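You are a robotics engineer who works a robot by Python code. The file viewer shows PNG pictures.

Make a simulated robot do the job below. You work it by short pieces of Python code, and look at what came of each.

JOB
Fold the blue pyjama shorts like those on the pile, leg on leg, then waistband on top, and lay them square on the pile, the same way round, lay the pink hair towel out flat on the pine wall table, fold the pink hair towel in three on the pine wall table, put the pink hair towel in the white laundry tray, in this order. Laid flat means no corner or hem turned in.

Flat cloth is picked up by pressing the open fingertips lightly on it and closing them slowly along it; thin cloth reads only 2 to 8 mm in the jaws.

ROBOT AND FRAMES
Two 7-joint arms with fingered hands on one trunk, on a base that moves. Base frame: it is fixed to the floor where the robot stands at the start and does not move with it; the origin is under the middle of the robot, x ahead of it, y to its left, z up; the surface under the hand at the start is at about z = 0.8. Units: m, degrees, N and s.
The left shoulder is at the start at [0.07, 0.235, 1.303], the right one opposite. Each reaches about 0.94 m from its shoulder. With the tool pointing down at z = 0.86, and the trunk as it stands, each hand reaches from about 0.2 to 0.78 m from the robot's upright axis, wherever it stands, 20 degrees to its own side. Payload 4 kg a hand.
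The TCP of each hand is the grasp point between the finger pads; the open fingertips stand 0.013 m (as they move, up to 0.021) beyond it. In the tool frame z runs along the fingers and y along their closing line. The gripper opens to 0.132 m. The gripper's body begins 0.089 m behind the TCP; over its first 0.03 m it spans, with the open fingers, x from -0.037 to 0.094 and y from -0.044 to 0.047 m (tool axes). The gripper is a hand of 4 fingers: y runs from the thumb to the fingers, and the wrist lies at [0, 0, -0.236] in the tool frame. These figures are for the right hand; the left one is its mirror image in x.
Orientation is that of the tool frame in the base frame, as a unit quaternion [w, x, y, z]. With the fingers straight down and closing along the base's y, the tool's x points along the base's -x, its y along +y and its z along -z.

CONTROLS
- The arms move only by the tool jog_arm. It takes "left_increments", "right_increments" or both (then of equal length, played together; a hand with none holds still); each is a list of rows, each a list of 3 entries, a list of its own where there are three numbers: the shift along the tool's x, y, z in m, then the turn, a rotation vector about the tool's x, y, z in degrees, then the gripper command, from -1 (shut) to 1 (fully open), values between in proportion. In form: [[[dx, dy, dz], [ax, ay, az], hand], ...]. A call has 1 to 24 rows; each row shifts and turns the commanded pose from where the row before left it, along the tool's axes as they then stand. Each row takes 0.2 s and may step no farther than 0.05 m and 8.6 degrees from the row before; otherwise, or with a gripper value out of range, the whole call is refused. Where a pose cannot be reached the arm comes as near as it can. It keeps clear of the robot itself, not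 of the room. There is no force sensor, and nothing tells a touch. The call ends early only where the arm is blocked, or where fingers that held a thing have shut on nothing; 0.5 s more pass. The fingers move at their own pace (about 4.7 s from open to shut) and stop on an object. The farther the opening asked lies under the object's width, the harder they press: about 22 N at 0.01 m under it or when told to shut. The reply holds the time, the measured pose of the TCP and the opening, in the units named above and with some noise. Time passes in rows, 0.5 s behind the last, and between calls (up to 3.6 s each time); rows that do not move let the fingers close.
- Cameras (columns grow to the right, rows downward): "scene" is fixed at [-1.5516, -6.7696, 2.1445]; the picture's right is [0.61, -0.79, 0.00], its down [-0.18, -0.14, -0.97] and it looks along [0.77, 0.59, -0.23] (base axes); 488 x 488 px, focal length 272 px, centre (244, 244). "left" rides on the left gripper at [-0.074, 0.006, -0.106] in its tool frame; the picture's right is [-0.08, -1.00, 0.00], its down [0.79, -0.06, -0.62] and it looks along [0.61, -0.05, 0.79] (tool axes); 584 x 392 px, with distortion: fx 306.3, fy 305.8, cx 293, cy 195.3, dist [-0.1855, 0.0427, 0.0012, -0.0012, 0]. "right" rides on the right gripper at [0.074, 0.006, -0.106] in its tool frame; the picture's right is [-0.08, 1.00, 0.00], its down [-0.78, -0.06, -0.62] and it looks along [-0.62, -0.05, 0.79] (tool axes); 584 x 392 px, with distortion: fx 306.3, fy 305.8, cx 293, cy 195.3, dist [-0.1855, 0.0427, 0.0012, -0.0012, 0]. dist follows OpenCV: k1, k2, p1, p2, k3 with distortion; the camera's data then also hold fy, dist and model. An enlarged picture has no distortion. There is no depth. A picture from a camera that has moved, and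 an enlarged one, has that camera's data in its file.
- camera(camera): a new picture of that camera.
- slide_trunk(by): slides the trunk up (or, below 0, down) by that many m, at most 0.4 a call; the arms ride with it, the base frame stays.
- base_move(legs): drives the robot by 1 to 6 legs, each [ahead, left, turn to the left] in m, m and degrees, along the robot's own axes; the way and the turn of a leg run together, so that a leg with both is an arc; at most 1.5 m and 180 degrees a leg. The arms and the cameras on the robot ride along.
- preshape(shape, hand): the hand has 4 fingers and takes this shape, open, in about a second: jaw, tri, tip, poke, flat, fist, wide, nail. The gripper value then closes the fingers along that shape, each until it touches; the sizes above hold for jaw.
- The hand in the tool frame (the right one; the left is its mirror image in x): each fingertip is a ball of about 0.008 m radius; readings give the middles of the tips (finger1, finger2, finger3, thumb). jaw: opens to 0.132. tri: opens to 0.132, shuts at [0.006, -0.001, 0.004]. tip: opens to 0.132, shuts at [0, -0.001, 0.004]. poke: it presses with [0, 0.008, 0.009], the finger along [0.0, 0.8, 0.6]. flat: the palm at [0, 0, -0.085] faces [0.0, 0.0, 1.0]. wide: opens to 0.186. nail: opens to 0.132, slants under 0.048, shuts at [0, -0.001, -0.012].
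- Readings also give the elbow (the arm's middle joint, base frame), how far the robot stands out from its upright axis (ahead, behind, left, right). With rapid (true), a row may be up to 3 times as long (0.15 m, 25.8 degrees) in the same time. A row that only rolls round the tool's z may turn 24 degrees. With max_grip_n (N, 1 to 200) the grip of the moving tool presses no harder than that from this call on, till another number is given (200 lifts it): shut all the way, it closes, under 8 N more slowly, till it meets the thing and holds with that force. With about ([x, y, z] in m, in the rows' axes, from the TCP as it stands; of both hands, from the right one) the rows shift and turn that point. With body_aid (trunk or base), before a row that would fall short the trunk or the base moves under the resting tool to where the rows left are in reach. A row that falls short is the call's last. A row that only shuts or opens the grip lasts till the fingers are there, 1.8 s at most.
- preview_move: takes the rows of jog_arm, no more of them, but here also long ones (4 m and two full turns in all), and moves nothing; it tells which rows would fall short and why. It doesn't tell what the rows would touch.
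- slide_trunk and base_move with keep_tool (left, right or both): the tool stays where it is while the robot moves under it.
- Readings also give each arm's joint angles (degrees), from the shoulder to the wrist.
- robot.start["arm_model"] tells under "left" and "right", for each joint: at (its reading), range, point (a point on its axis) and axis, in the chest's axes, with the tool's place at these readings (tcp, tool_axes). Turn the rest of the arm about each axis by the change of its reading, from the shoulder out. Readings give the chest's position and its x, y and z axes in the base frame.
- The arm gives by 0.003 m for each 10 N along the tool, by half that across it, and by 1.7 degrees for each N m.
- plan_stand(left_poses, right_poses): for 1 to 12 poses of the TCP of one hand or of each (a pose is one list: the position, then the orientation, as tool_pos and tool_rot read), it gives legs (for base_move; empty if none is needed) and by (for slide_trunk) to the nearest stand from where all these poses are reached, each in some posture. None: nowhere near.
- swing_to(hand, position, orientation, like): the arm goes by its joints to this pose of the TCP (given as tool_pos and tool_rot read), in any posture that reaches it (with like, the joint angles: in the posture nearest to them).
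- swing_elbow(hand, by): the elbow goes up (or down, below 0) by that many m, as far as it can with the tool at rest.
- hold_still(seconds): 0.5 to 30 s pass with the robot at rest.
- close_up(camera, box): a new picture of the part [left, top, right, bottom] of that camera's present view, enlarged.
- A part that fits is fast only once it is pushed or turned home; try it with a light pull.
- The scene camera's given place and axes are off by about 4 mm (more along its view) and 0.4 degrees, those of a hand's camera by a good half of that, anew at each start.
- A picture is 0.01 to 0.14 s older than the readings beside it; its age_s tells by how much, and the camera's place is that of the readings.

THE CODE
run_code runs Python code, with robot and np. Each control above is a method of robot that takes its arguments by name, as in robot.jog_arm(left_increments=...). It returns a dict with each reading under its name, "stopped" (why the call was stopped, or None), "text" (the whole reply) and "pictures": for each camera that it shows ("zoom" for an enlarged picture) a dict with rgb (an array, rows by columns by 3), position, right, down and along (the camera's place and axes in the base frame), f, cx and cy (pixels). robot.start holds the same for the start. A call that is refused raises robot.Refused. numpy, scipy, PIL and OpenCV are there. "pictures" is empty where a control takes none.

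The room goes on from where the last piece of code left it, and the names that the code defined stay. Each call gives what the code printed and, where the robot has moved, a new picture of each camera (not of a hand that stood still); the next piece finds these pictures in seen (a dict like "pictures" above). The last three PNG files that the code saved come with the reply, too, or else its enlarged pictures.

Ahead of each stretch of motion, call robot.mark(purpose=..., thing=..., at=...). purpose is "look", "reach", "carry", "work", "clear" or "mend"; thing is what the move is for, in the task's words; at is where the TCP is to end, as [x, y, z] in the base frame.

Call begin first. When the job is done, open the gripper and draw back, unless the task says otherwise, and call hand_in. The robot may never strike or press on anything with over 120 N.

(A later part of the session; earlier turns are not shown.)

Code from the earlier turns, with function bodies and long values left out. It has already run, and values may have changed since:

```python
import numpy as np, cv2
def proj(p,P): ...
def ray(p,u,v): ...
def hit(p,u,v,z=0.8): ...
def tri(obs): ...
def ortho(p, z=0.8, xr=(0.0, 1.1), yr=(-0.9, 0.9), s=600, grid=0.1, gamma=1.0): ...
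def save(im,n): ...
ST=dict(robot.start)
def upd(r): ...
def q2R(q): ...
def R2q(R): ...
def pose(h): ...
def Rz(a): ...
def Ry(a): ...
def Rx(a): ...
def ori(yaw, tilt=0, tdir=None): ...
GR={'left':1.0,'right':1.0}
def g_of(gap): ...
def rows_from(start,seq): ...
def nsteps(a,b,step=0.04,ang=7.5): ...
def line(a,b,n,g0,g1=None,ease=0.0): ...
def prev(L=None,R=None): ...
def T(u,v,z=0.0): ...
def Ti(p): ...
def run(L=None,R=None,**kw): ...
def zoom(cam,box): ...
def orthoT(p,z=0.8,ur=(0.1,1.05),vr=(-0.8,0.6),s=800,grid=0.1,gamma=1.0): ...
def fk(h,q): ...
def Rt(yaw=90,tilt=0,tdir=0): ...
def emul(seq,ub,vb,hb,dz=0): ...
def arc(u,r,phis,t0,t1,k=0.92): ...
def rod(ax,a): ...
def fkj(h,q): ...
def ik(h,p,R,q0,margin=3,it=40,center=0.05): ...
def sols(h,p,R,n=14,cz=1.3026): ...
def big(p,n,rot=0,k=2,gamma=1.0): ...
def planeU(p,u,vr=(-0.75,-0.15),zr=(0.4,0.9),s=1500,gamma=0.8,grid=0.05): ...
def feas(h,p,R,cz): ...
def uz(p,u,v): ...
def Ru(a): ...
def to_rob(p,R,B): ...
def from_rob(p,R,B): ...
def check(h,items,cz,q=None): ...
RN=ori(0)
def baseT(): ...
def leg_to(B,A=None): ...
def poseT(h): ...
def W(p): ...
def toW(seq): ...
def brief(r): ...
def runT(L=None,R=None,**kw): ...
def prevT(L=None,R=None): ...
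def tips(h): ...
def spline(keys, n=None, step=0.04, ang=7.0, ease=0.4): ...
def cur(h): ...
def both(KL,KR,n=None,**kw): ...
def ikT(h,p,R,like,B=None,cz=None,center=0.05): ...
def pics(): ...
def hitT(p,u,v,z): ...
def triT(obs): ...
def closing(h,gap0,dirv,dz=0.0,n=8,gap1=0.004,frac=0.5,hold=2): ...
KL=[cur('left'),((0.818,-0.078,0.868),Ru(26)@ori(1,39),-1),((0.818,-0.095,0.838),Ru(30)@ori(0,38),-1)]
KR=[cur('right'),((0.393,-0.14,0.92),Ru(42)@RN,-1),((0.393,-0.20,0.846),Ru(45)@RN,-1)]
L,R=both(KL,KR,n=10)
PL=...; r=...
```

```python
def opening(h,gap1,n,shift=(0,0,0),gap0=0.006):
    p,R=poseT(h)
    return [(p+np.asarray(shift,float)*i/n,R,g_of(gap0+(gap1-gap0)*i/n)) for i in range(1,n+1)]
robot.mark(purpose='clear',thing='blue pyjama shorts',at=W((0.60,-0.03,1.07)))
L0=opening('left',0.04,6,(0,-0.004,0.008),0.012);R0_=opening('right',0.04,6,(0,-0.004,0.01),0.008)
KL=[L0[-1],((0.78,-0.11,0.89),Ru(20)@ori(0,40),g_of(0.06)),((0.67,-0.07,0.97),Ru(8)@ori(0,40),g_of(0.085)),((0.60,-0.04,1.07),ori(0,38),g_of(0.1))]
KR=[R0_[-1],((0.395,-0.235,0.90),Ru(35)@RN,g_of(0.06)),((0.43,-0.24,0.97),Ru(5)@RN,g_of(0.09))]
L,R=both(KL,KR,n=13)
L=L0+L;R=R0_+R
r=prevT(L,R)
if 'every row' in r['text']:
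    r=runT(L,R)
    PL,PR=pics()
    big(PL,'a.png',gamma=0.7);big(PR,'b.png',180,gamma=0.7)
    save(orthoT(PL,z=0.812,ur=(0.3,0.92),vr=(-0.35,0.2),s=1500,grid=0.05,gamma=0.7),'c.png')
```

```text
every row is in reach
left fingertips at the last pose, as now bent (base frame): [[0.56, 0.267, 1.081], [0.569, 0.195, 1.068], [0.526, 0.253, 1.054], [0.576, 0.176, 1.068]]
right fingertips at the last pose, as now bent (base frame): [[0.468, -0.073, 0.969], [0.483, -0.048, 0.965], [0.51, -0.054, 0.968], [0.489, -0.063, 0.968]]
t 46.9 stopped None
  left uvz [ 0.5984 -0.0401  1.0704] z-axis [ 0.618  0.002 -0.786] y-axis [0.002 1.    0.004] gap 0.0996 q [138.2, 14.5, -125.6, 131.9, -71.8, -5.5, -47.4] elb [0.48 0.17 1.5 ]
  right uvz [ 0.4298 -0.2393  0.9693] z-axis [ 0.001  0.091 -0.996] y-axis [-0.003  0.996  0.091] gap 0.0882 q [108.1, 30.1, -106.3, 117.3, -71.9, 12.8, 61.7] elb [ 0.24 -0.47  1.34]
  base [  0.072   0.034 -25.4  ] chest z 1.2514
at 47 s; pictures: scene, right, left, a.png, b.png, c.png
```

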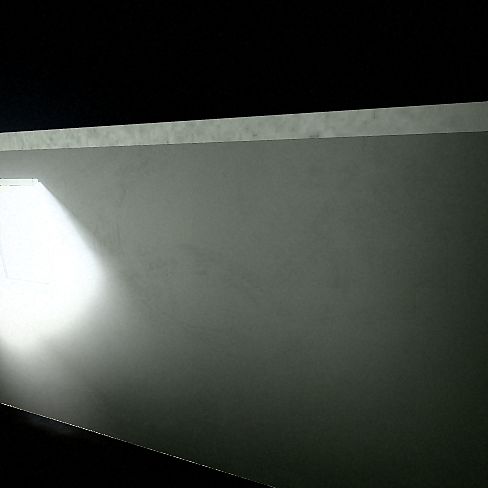

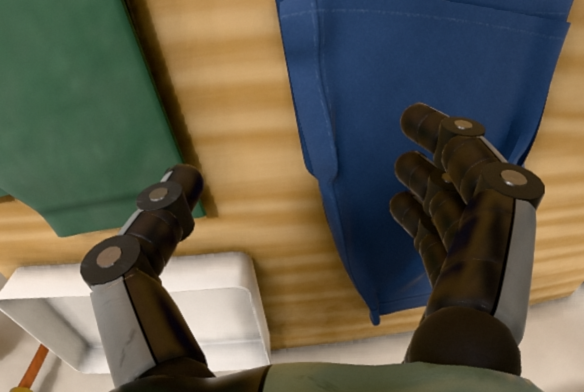

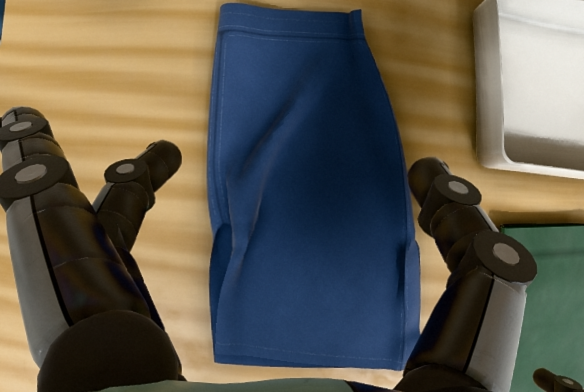

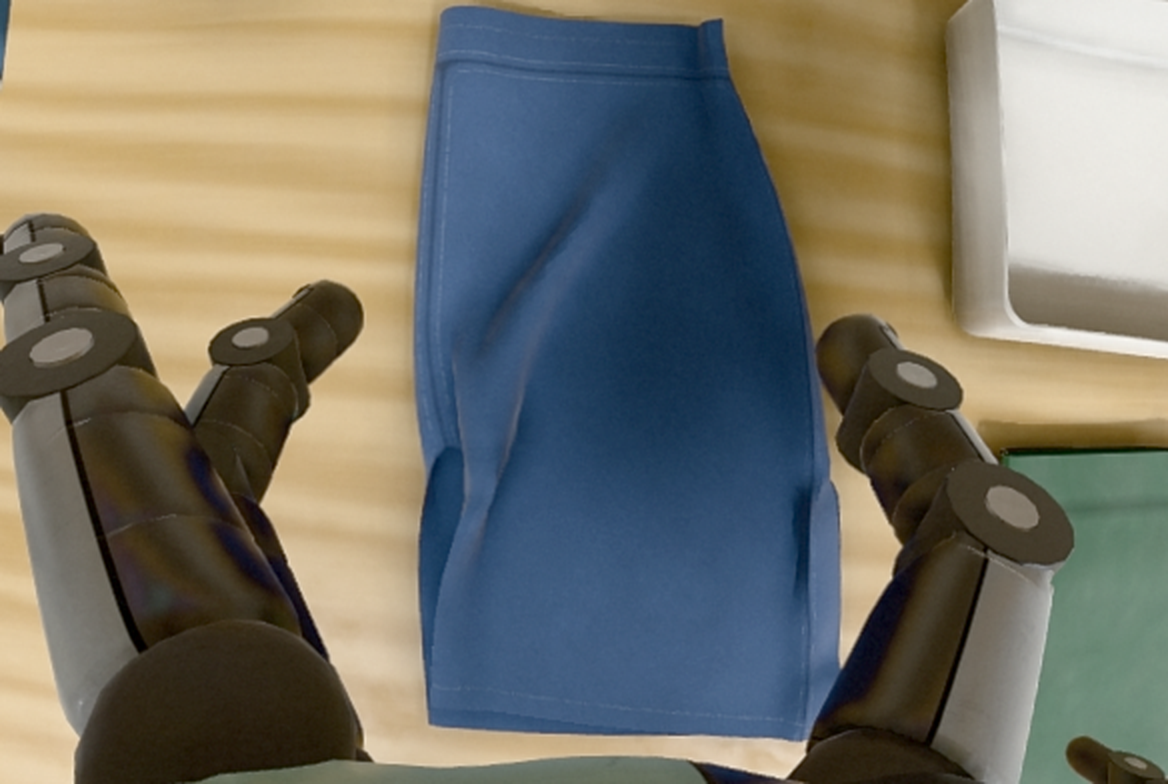

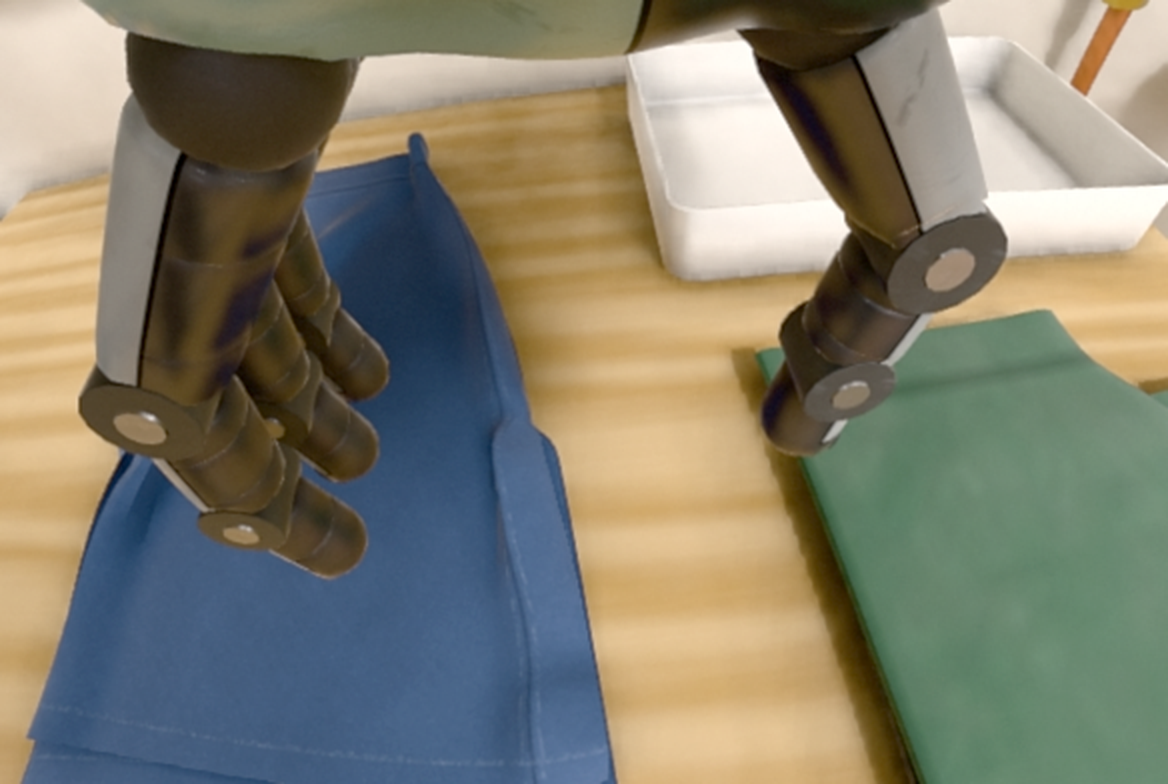

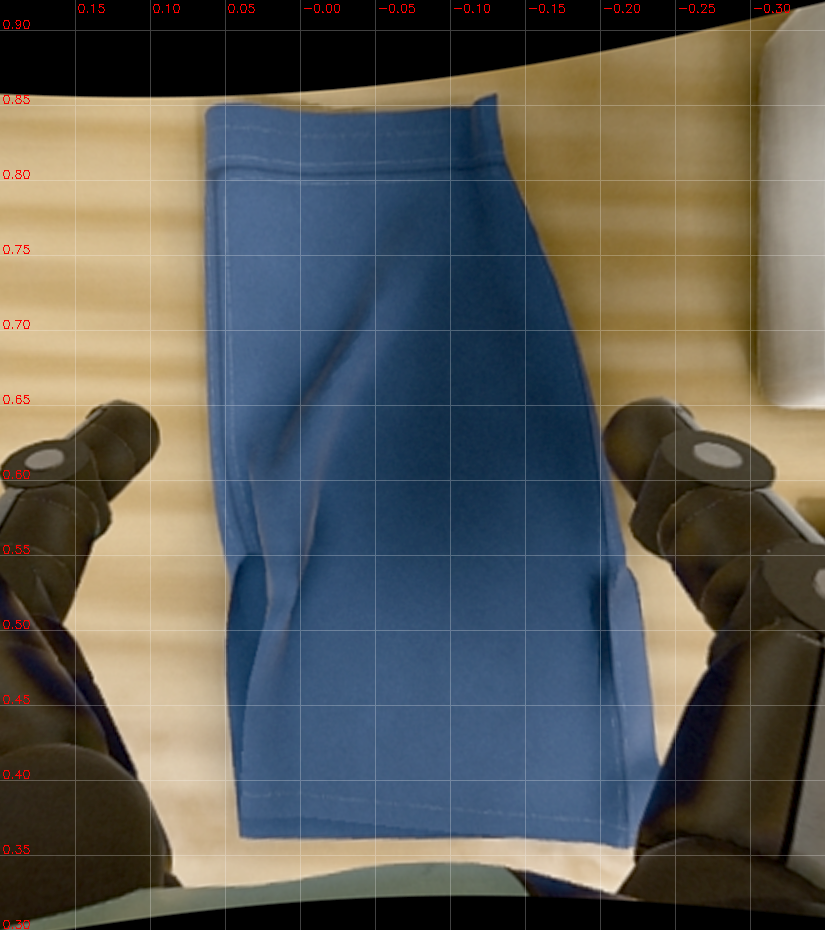

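```python
PLfold,PRfold=PL,PR
print('R cam edges',hitT(PR,317,176,0.812),hitT(PR,330,240,0.812),' L cam',hitT(PL,416,241,0.812))
robot.mark(purpose='reach',thing='blue pyjama shorts, both sides at the cross fold',at=W((0.58,-0.08,0.82)))
B3=(-0.06,-0.08,0)
r=upd(robot.base_move(legs=[leg_to(B3)]))
r=upd(robot.preshape(shape='jaw',hand='left'));brief(r);GR['left']=g_of(ST['left_finger_gap'])
RY=ori(90)
KL=[cur('left'),((0.55,0.03,0.94),ori(70,10,0),g_of(0.09)),((0.58,0.012,0.86),RY,g_of(0.07))]
KR=[cur('right'),((0.54,-0.168,0.92),ori(70),g_of(0.075)),((0.58,-0.167,0.86),RY,g_of(0.07))]
L,R=both(KL,KR,n=14)
r=prevT(L,R)
```

```text
R cam edges [ 0.5409 -0.207   0.812 ] [ 0.6411 -0.1928  0.812 ]  L cam [ 0.5403 -0.2201  0.812 ]
t 50.1 stopped None
  left uvz [0.4456 0.084  1.0699] z-axis [ 0.557  0.27  -0.785] y-axis [-0.432  0.902  0.004] gap 0.13 q [138.1, 14.5, -125.7, 131.9, -71.8, -5.5, -47.4] elb [0.25 0.22 1.5 ]
  right uvz [ 0.3792 -0.1692  0.9694] z-axis [-0.039  0.083 -0.996] y-axis [-0.436  0.895  0.091] gap 0.0882 q [108.1, 30.1, -106.3, 117.4, -71.9, 12.9, 61.7] elb [ 0.31 -0.46  1.34]
  base [-0.065 -0.08   1.   ] chest z 1.2515
every row is in reach
left fingertips at the last pose, as now bent (base frame): [[0.455, 0.221, 0.855], [0.466, 0.201, 0.855], [0.473, 0.179, 0.855], [0.604, 0.256, 0.856]]
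right fingertips at the last pose, as now bent (base frame): [[0.562, 0.021, 0.855], [0.554, 0.043, 0.855], [0.544, 0.064, 0.856], [0.652, 0.082, 0.857]]
at 50 s; pictures: scene, right, left
```

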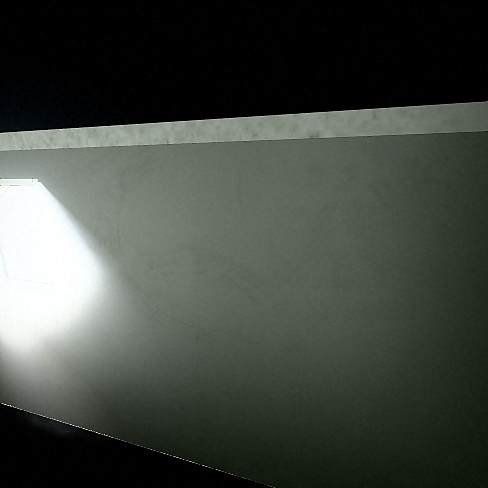

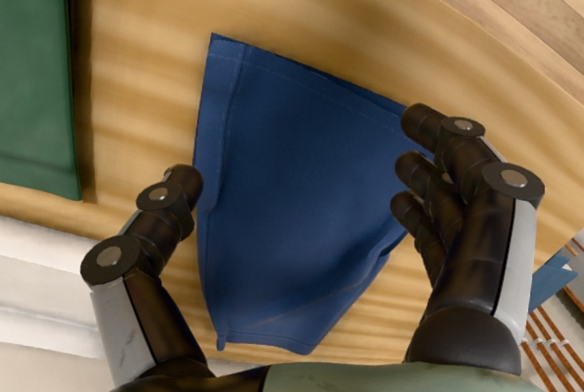

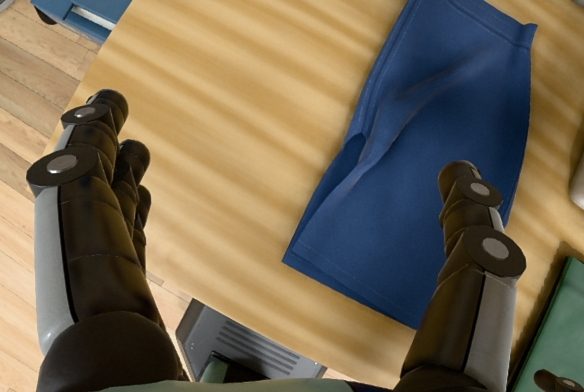

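```python
r=runT(L,R)
PL,PR=pics()
big(PL,'a.png',gamma=0.7);big(PR,'b.png',0,gamma=0.7)
a_=orthoT(PL,z=0.812,ur=(0.3,0.9),vr=(-0.3,0.15),s=1300,grid=0.05,gamma=0.7);b_=orthoT(PR,z=0.812,ur=(0.3,0.9),vr=(-0.3,0.15),s=1300,grid=0.05,gamma=0.7)
save(np.hstack([a_,b_]),'c.png')
```

```text
t 54.0 stopped None
  left uvz [0.5816 0.0118 0.8604] z-axis [ 0.002  0.001 -1.   ] y-axis [-1.    -0.    -0.002] gap 0.0701 q [98.3, 5.3, -126.9, 61.4, -60.9, 23.6, -30.5] elb [0.35 0.16 1.28]
  right uvz [ 0.5816 -0.1678  0.8606] z-axis [-0.001  0.002 -1.   ] y-axis [-1.     0.002  0.001] gap 0.0701 q [99.5, 5.0, -129.3, 62.6, -58.5, 25.2, -28.0] elb [ 0.35 -0.32  1.29]
  base [-0.065 -0.08   1.   ] chest z 1.2512
at 54 s; pictures: scene, right, left, a.png, b.png, c.png
```

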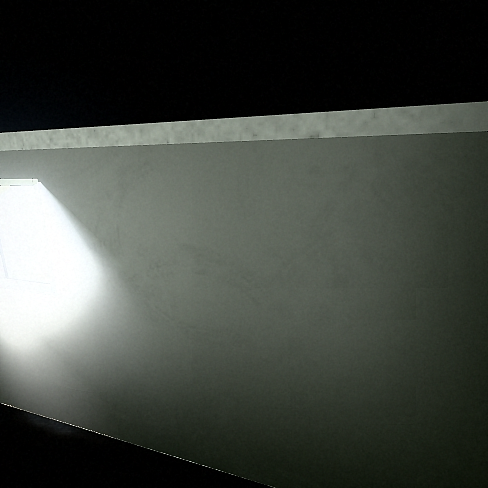

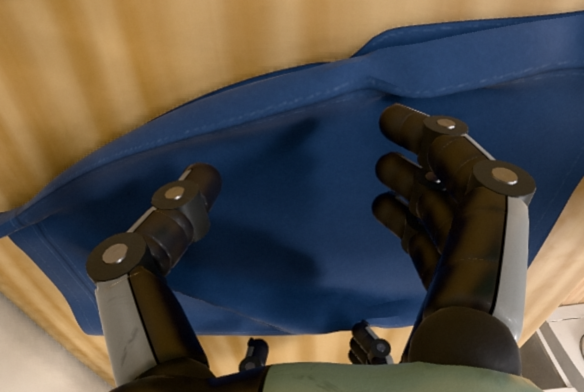

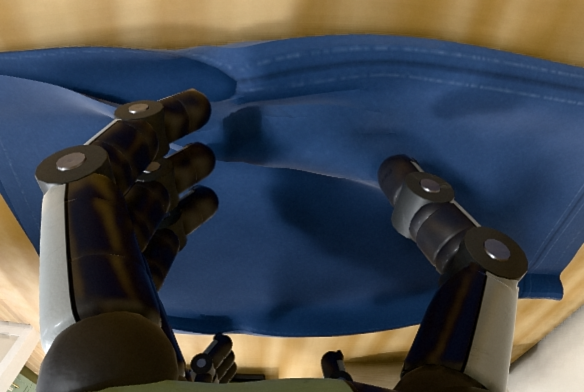

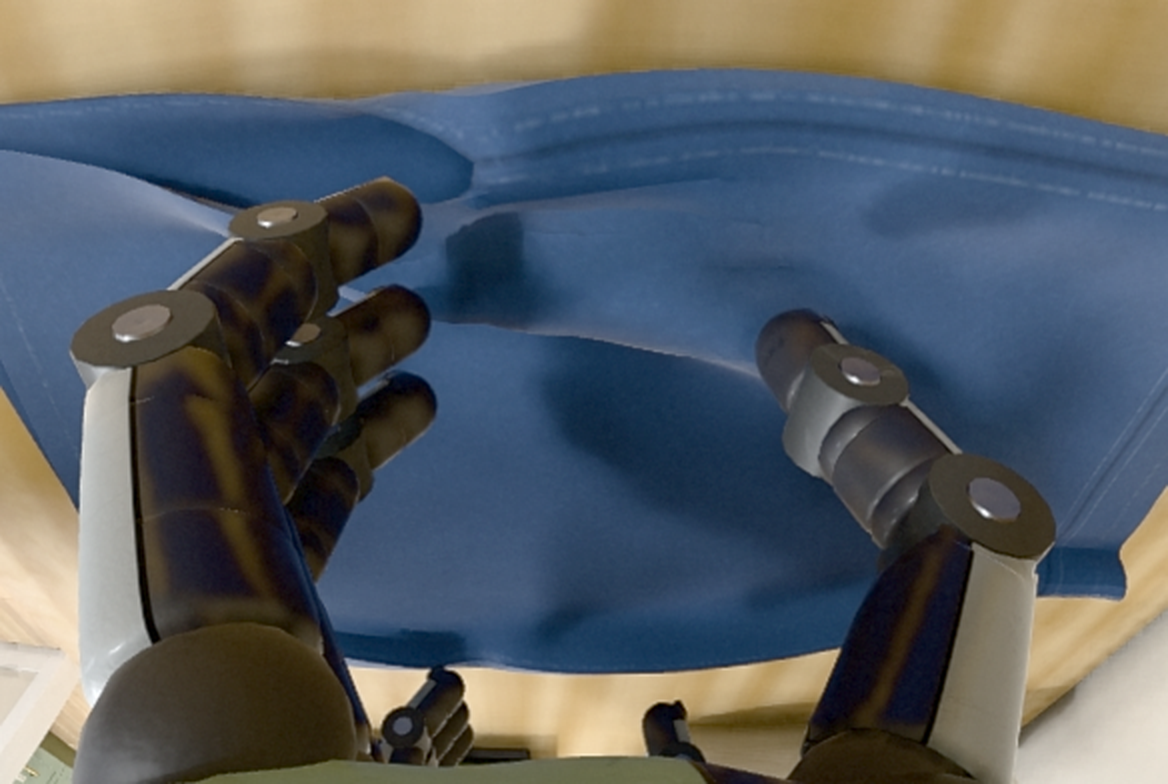

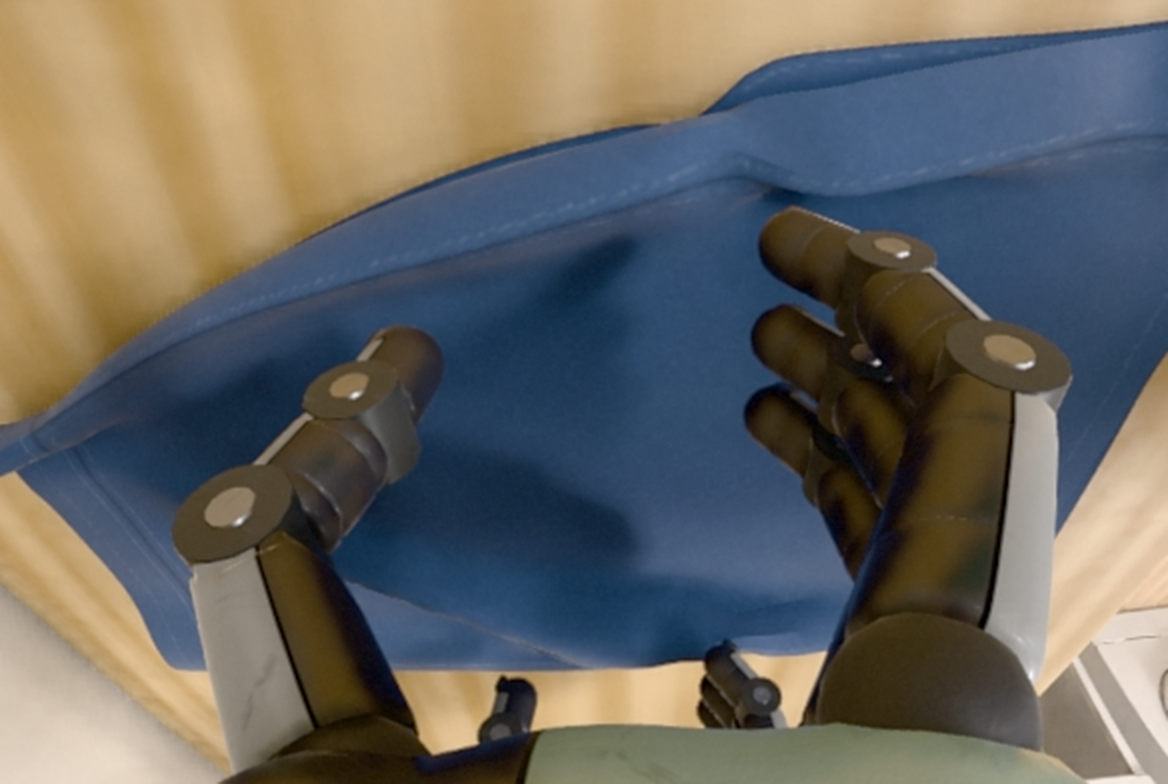

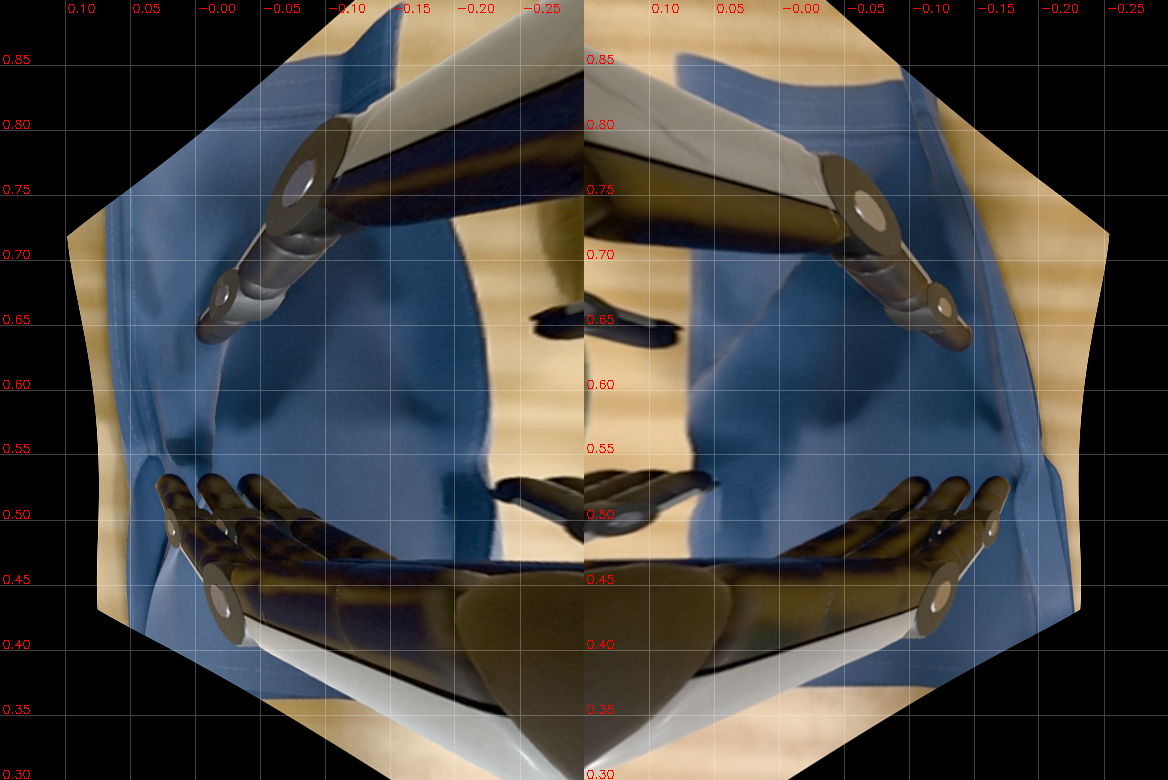

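```python
L,R=both([cur('left'),((0.58,0.008,0.835),RY,GR['left']),((0.58,0.008,0.821),RY,GR['left'])],[cur('right'),((0.58,-0.166,0.835),RY,GR['right']),((0.58,-0.166,0.8195),RY,GR['right'])],n=6,ease=0.6)
r=runT(L,R)
print(ST['left_fingertips'],ST['right_fingertips'])
```

```text
t 55.6 stopped None
  left uvz [0.5799 0.0079 0.8221] z-axis [-0.001  0.002 -1.   ] y-axis [-1.    -0.003  0.001] gap 0.0701 q [92.8, 3.9, -125.5, 56.6, -60.7, 20.8, -32.8] elb [0.35 0.15 1.25]
  right uvz [ 0.5793 -0.1668  0.8196] z-axis [-0.003  0.001 -1.   ] y-axis [-1.     0.004  0.003] gap 0.0701 q [92.9, 4.4, -126.1, 57.4, -60.0, 20.8, -31.7] elb [ 0.36 -0.32  1.25]
  base [-0.065 -0.08   1.   ] chest z 1.2518
[[-0.0234, 0.043, 0.005], [-0.0002, 0.0431, 0.0053], [0.0234, 0.0432, 0.005], [-0.0007, -0.0453, 0.0044]] [[0.0226, 0.0432, 0.0049], [0.0008, 0.0427, 0.0048], [-0.0233, 0.0424, 0.0049], [-0.0004, -0.044, 0.0051]]
at 56 s; pictures: scene, right, left
```

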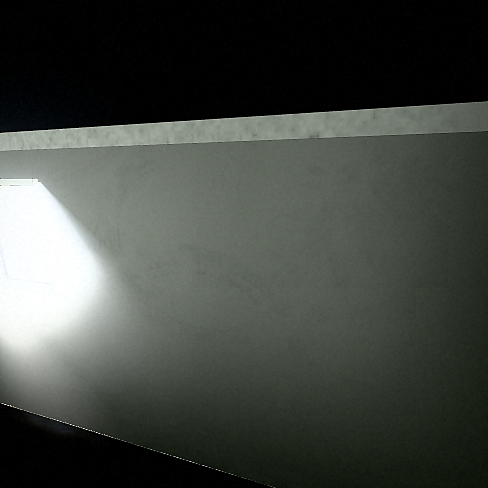

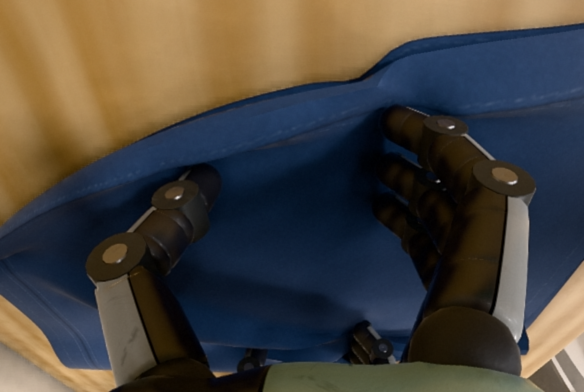

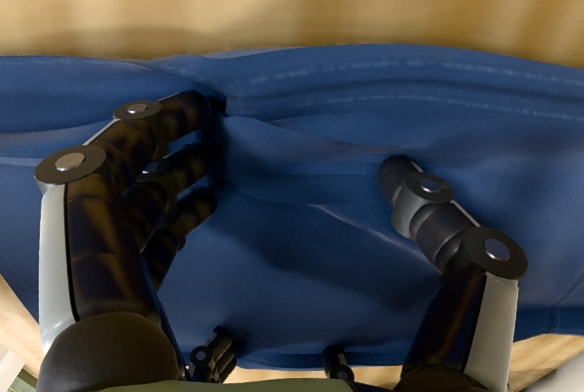

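```python
robot.mark(purpose='work',thing='blue pyjama shorts: pinch the cross fold',at=W((0.58,-0.08,0.818)))
def press_close(h,dz,gap0,gap1,n,shift=(0,0,0),shut=False):
    p,R=poseT(h);p1=p+[0,0,dz]
    out=[(p1,R,g_of(gap0))]
    for i in range(1,n+1):
        out.append((p1+np.asarray(shift,float)*i/n,R,g_of(gap0+(gap1-gap0)*i/n)))
    if shut: out+= [(out[-1][0],R,-1.0)]
    return out
r=runT(press_close('left',-0.002,0.07,0.035,8),press_close('right',-0.0035,0.07,0.035,8))
PL,PR=pics()
big(PL,'a.png',gamma=0.6);big(PR,'b.png',0,gamma=0.6)
```

```text
t 58.7 stopped None
  left uvz [0.5788 0.0076 0.8211] z-axis [-0.003  0.001 -1.   ] y-axis [-1.    -0.003  0.003] gap 0.0293 q [92.6, 3.9, -125.6, 56.5, -60.7, 20.9, -32.9] elb [0.35 0.15 1.25]
  right uvz [ 0.5792 -0.1667  0.8166] z-axis [-0.003  0.001 -1.   ] y-axis [-1.     0.004  0.003] gap 0.0306 q [92.5, 4.1, -126.3, 56.8, -59.8, 21.0, -31.9] elb [ 0.36 -0.32  1.25]
  base [-0.065 -0.08   1.   ] chest z 1.2518
at 59 s; pictures: scene, right, left, a.png, b.png
```

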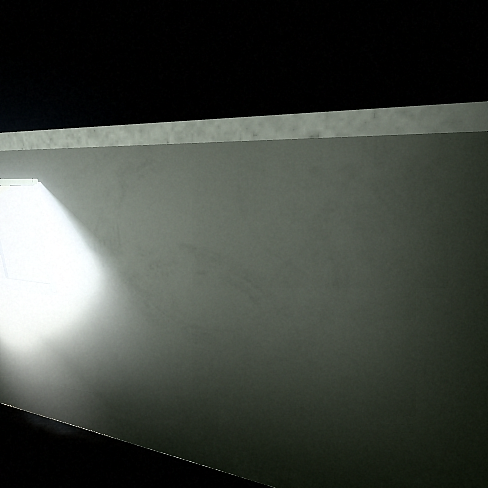

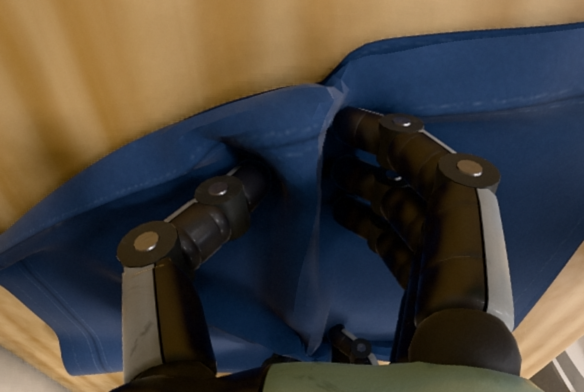

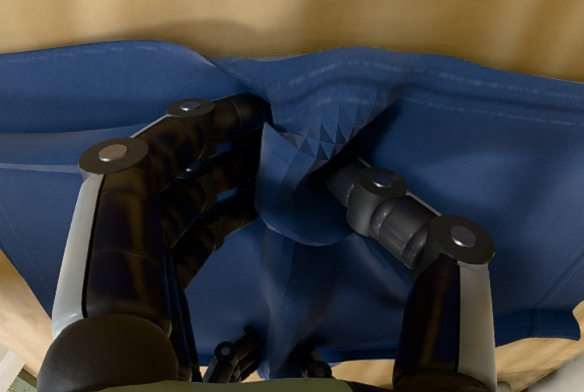

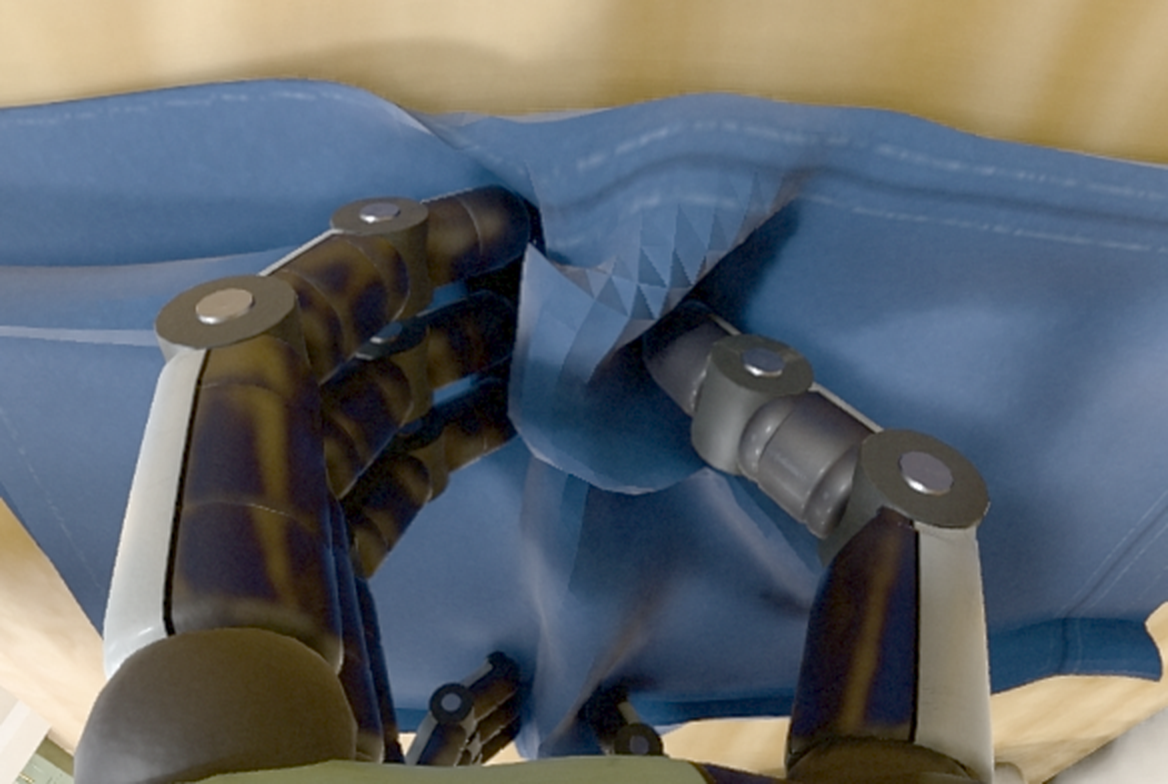

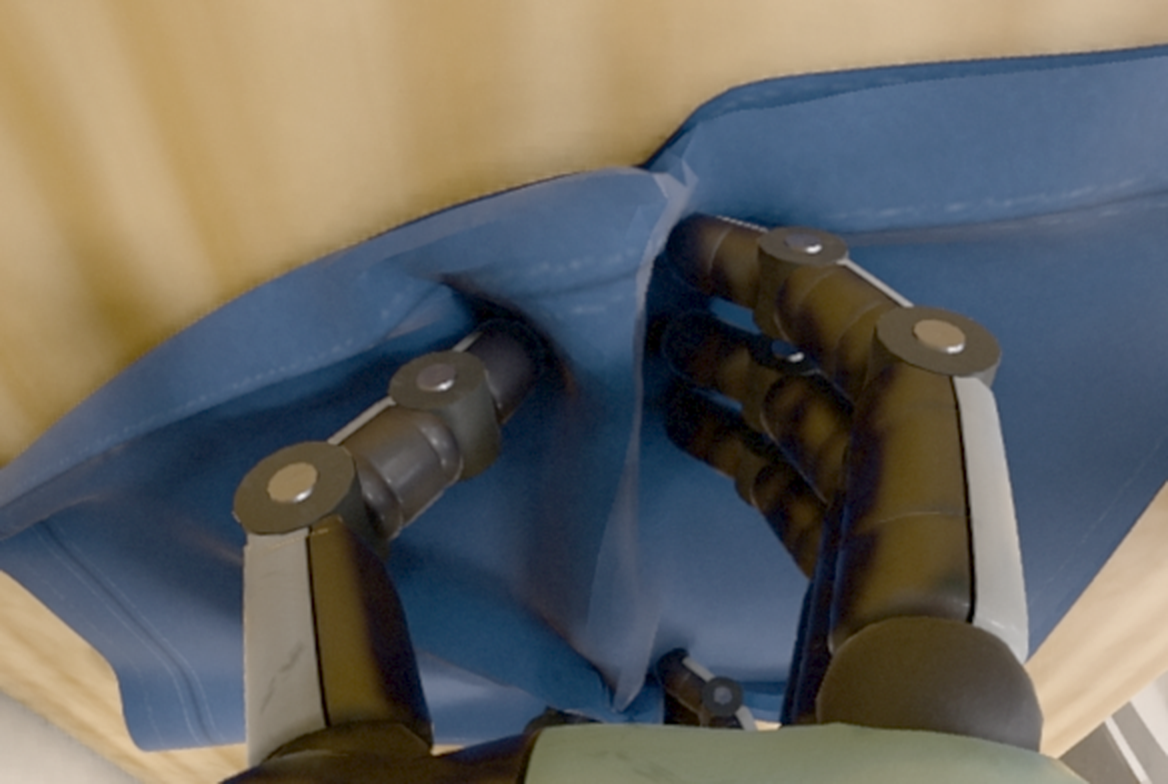

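```python
r=runT(press_close('left',-0.0005,0.031,0.008,5,shut=True)[1:],press_close('right',-0.0015,0.031,0.008,5,shut=True)[1:])
print(ST['left_fingertips'],ST['right_fingertips'])
PL,PR=pics()
big(PL,'a.png',gamma=0.6);big(PR,'b.png',0,gamma=0.6)
```

```text
t 60.8 stopped None
  left uvz [0.5791 0.0075 0.8215] z-axis [ 0.  0. -1.] y-axis [-1.    -0.003  0.   ] gap 0.0123 q [92.7, 3.9, -125.5, 56.5, -60.6, 20.8, -32.8] elb [0.35 0.15 1.25]
  right uvz [ 0.5797 -0.1667  0.8161] z-axis [ 0.  0. -1.] y-axis [-1.     0.001  0.   ] gap 0.0097 q [92.4, 4.1, -126.3, 56.7, -59.7, 20.9, -32.0] elb [ 0.36 -0.32  1.25]
  base [-0.065 -0.08   1.   ] chest z 1.2518
[[-0.023, 0.0109, 0.0042], [0.0003, 0.0139, 0.0046], [0.0236, 0.0101, 0.0045], [-0.0001, -0.0073, 0.0001]] [[0.0232, 0.0071, 0.0032], [0.0, 0.0141, 0.0048], [-0.023, 0.0087, 0.0035], [-0.0001, -0.0047, -0.0008]]
at 61 s; pictures: scene, right, left, a.png, b.png
```

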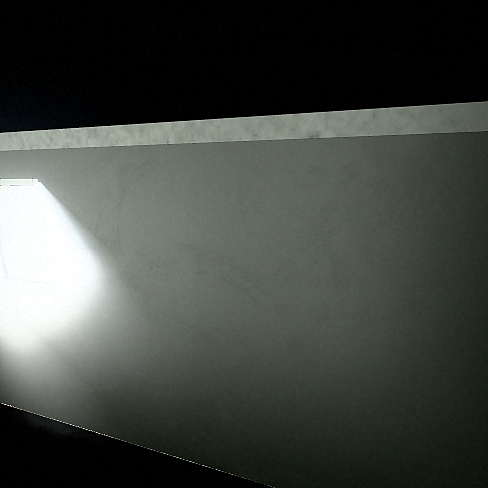

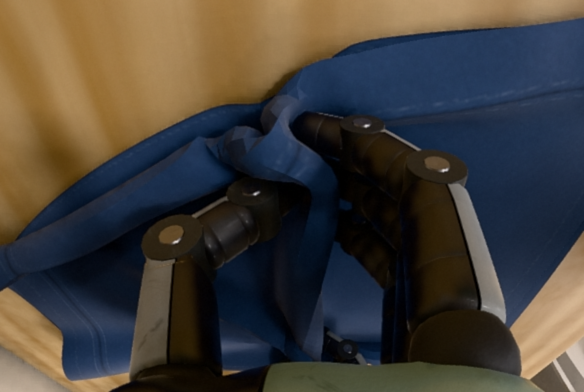

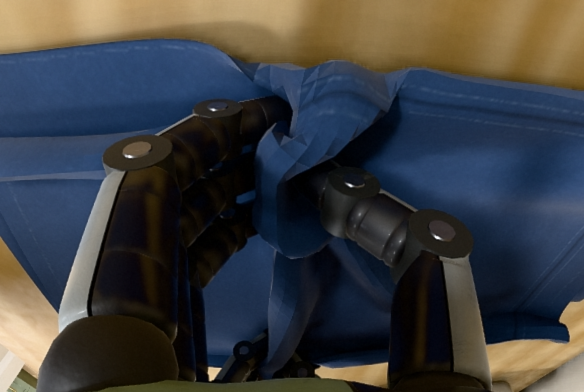

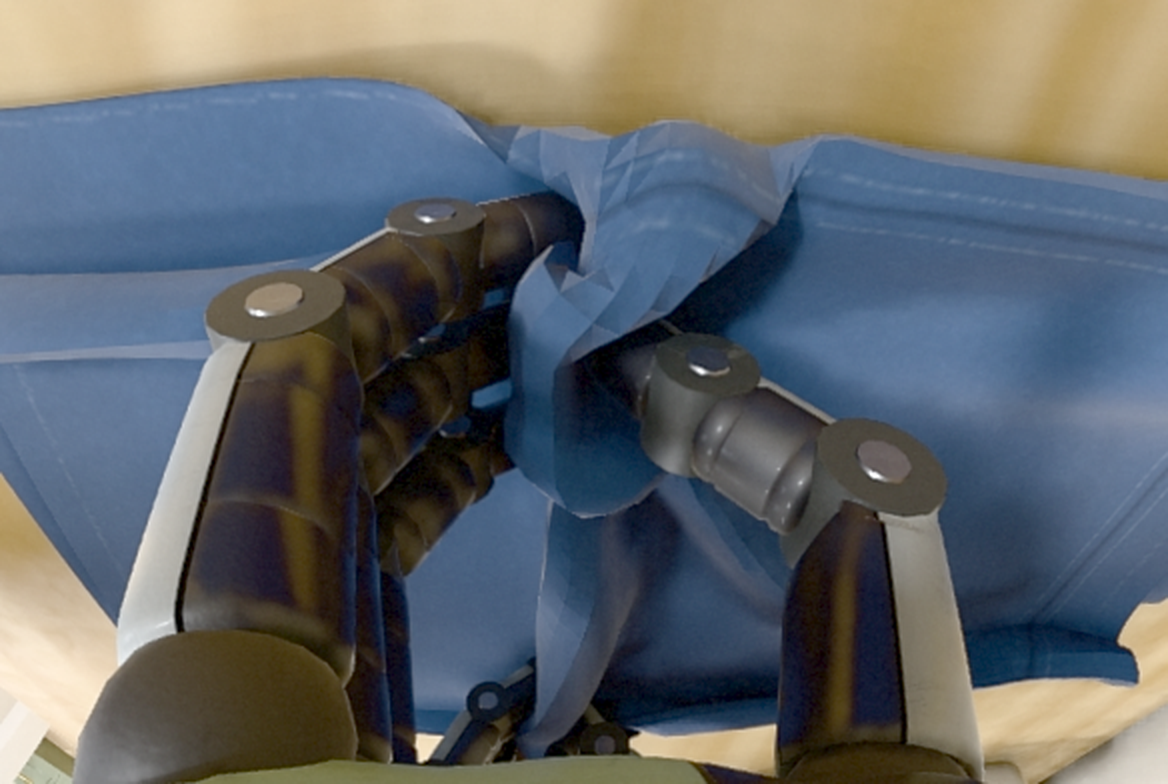

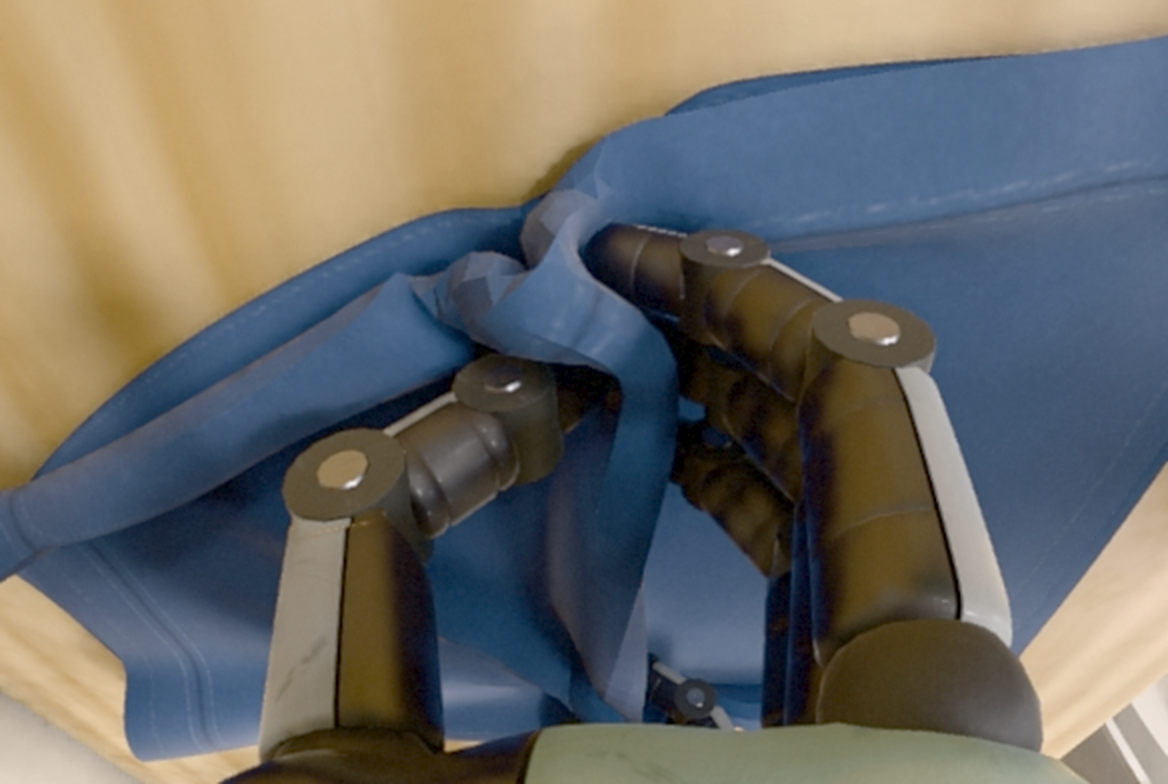

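```python
robot.mark(purpose='carry',thing='blue pyjama shorts',at=W((0.58,-0.08,1.11)))
L,R=both([cur('left'),((0.579,0.009,0.87),RY,-1)],[cur('right'),((0.579,-0.167,0.866),RY,-1)],n=5,ease=0.5)
r=runT(L,R)
print(ST['left_fingertips'],ST['right_fingertips'])
PL,PR=pics()
big(PL,'a.png',gamma=0.6);big(PR,'b.png',0,gamma=0.6)
```

```text
t 62.5 stopped None
  left uvz [0.5796 0.0085 0.8659] z-axis [ 0.002  0.001 -1.   ] y-axis [-1.    -0.003 -0.002] gap 0.0086 q [97.5, 6.0, -123.4, 61.2, -64.0, 21.5, -32.2] elb [0.35 0.17 1.28]
  right uvz [ 0.5789 -0.1666  0.8646] z-axis [-0.003  0.001 -1.   ] y-axis [-1.     0.001  0.003] gap 0.0032 q [97.7, 6.4, -123.8, 62.1, -63.4, 21.6, -31.0] elb [ 0.35 -0.33  1.28]
  base [-0.065 -0.08   1.   ] chest z 1.2516
[[-0.0226, 0.0099, 0.0032], [0.0004, 0.014, 0.0049], [0.0237, 0.008, 0.0034], [0.0003, -0.0073, 0.0006]] [[0.0225, 0.0047, 0.0037], [0.0004, 0.0136, 0.0061], [-0.0237, 0.0056, 0.003], [-0.0006, -0.004, -0.0006]]
at 63 s; pictures: scene, right, left, a.png, b.png
```

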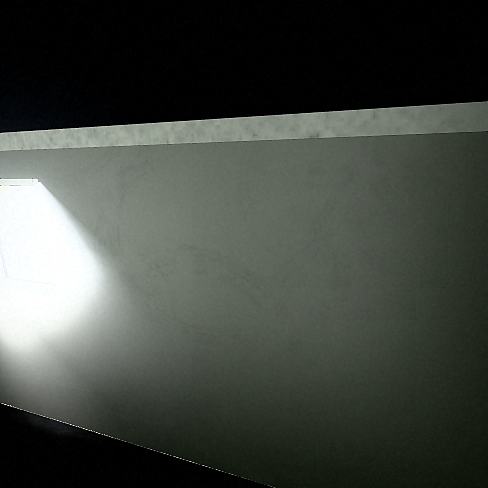

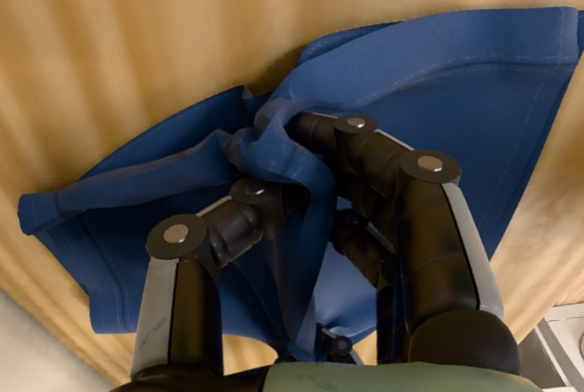

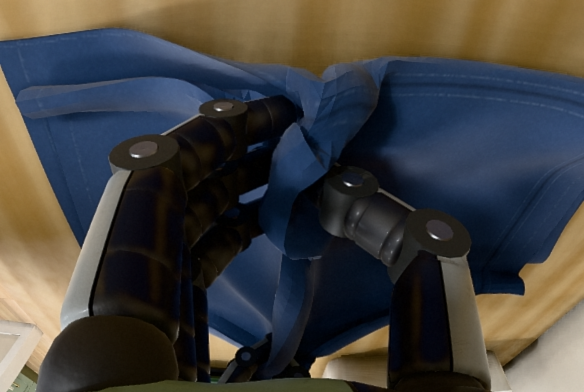

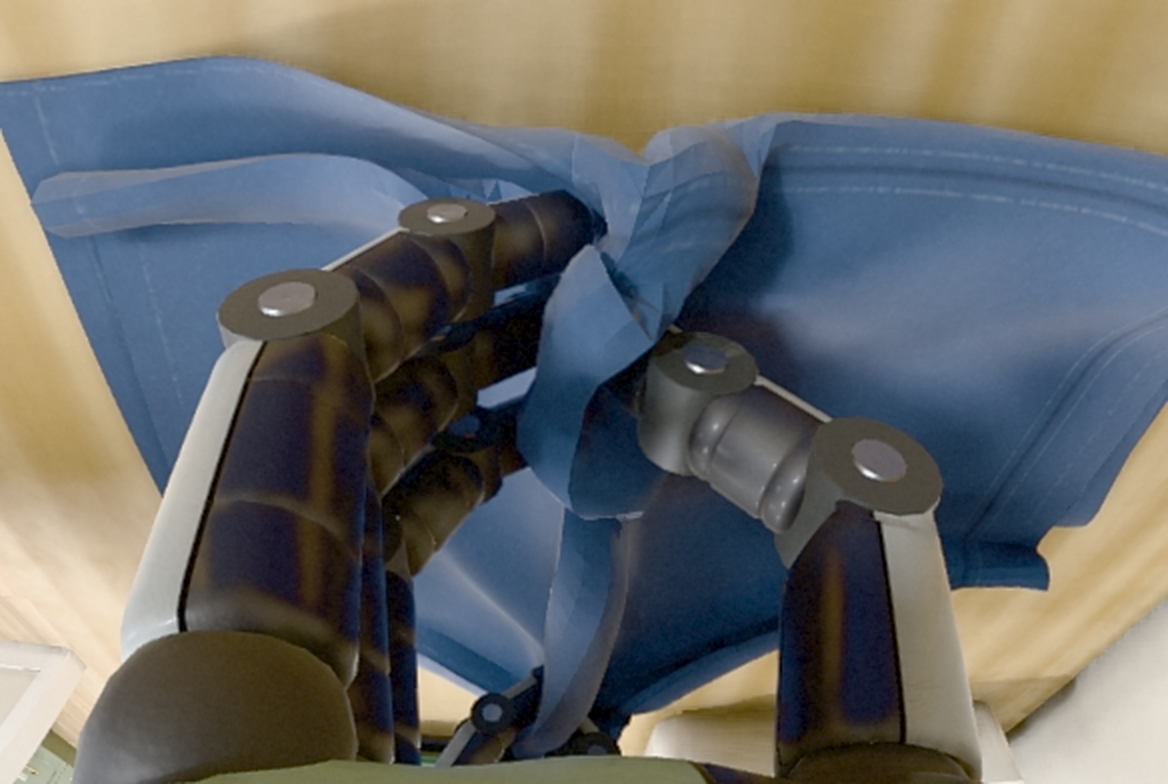

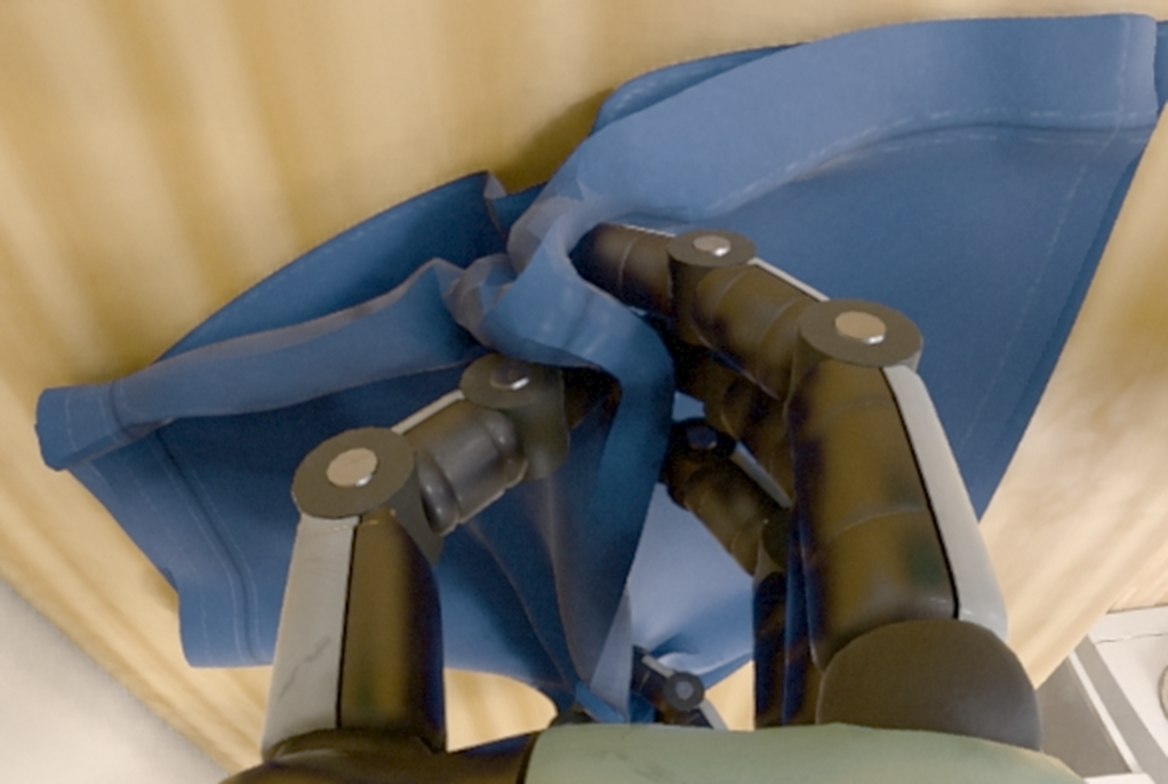

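```python
Z=zoom('right',[170,30,370,170]);big(Z,'a.png',0,gamma=0.55)
Z2_=zoom('left',[200,20,420,170]);big(Z2_,'b.png',0,gamma=0.55)
a_=orthoT(PL,z=0.808,ur=(0.3,0.9),vr=(-0.3,0.15),s=1300,grid=0.05,gamma=0.6);b_=orthoT(PR,z=0.806,ur=(0.3,0.9),vr=(-0.3,0.15),s=1300,grid=0.05,gamma=0.6)
save(np.hstack([a_,b_]),'c.png')
```

```text
at 63 s; pictures: a.png, b.png, c.png
```

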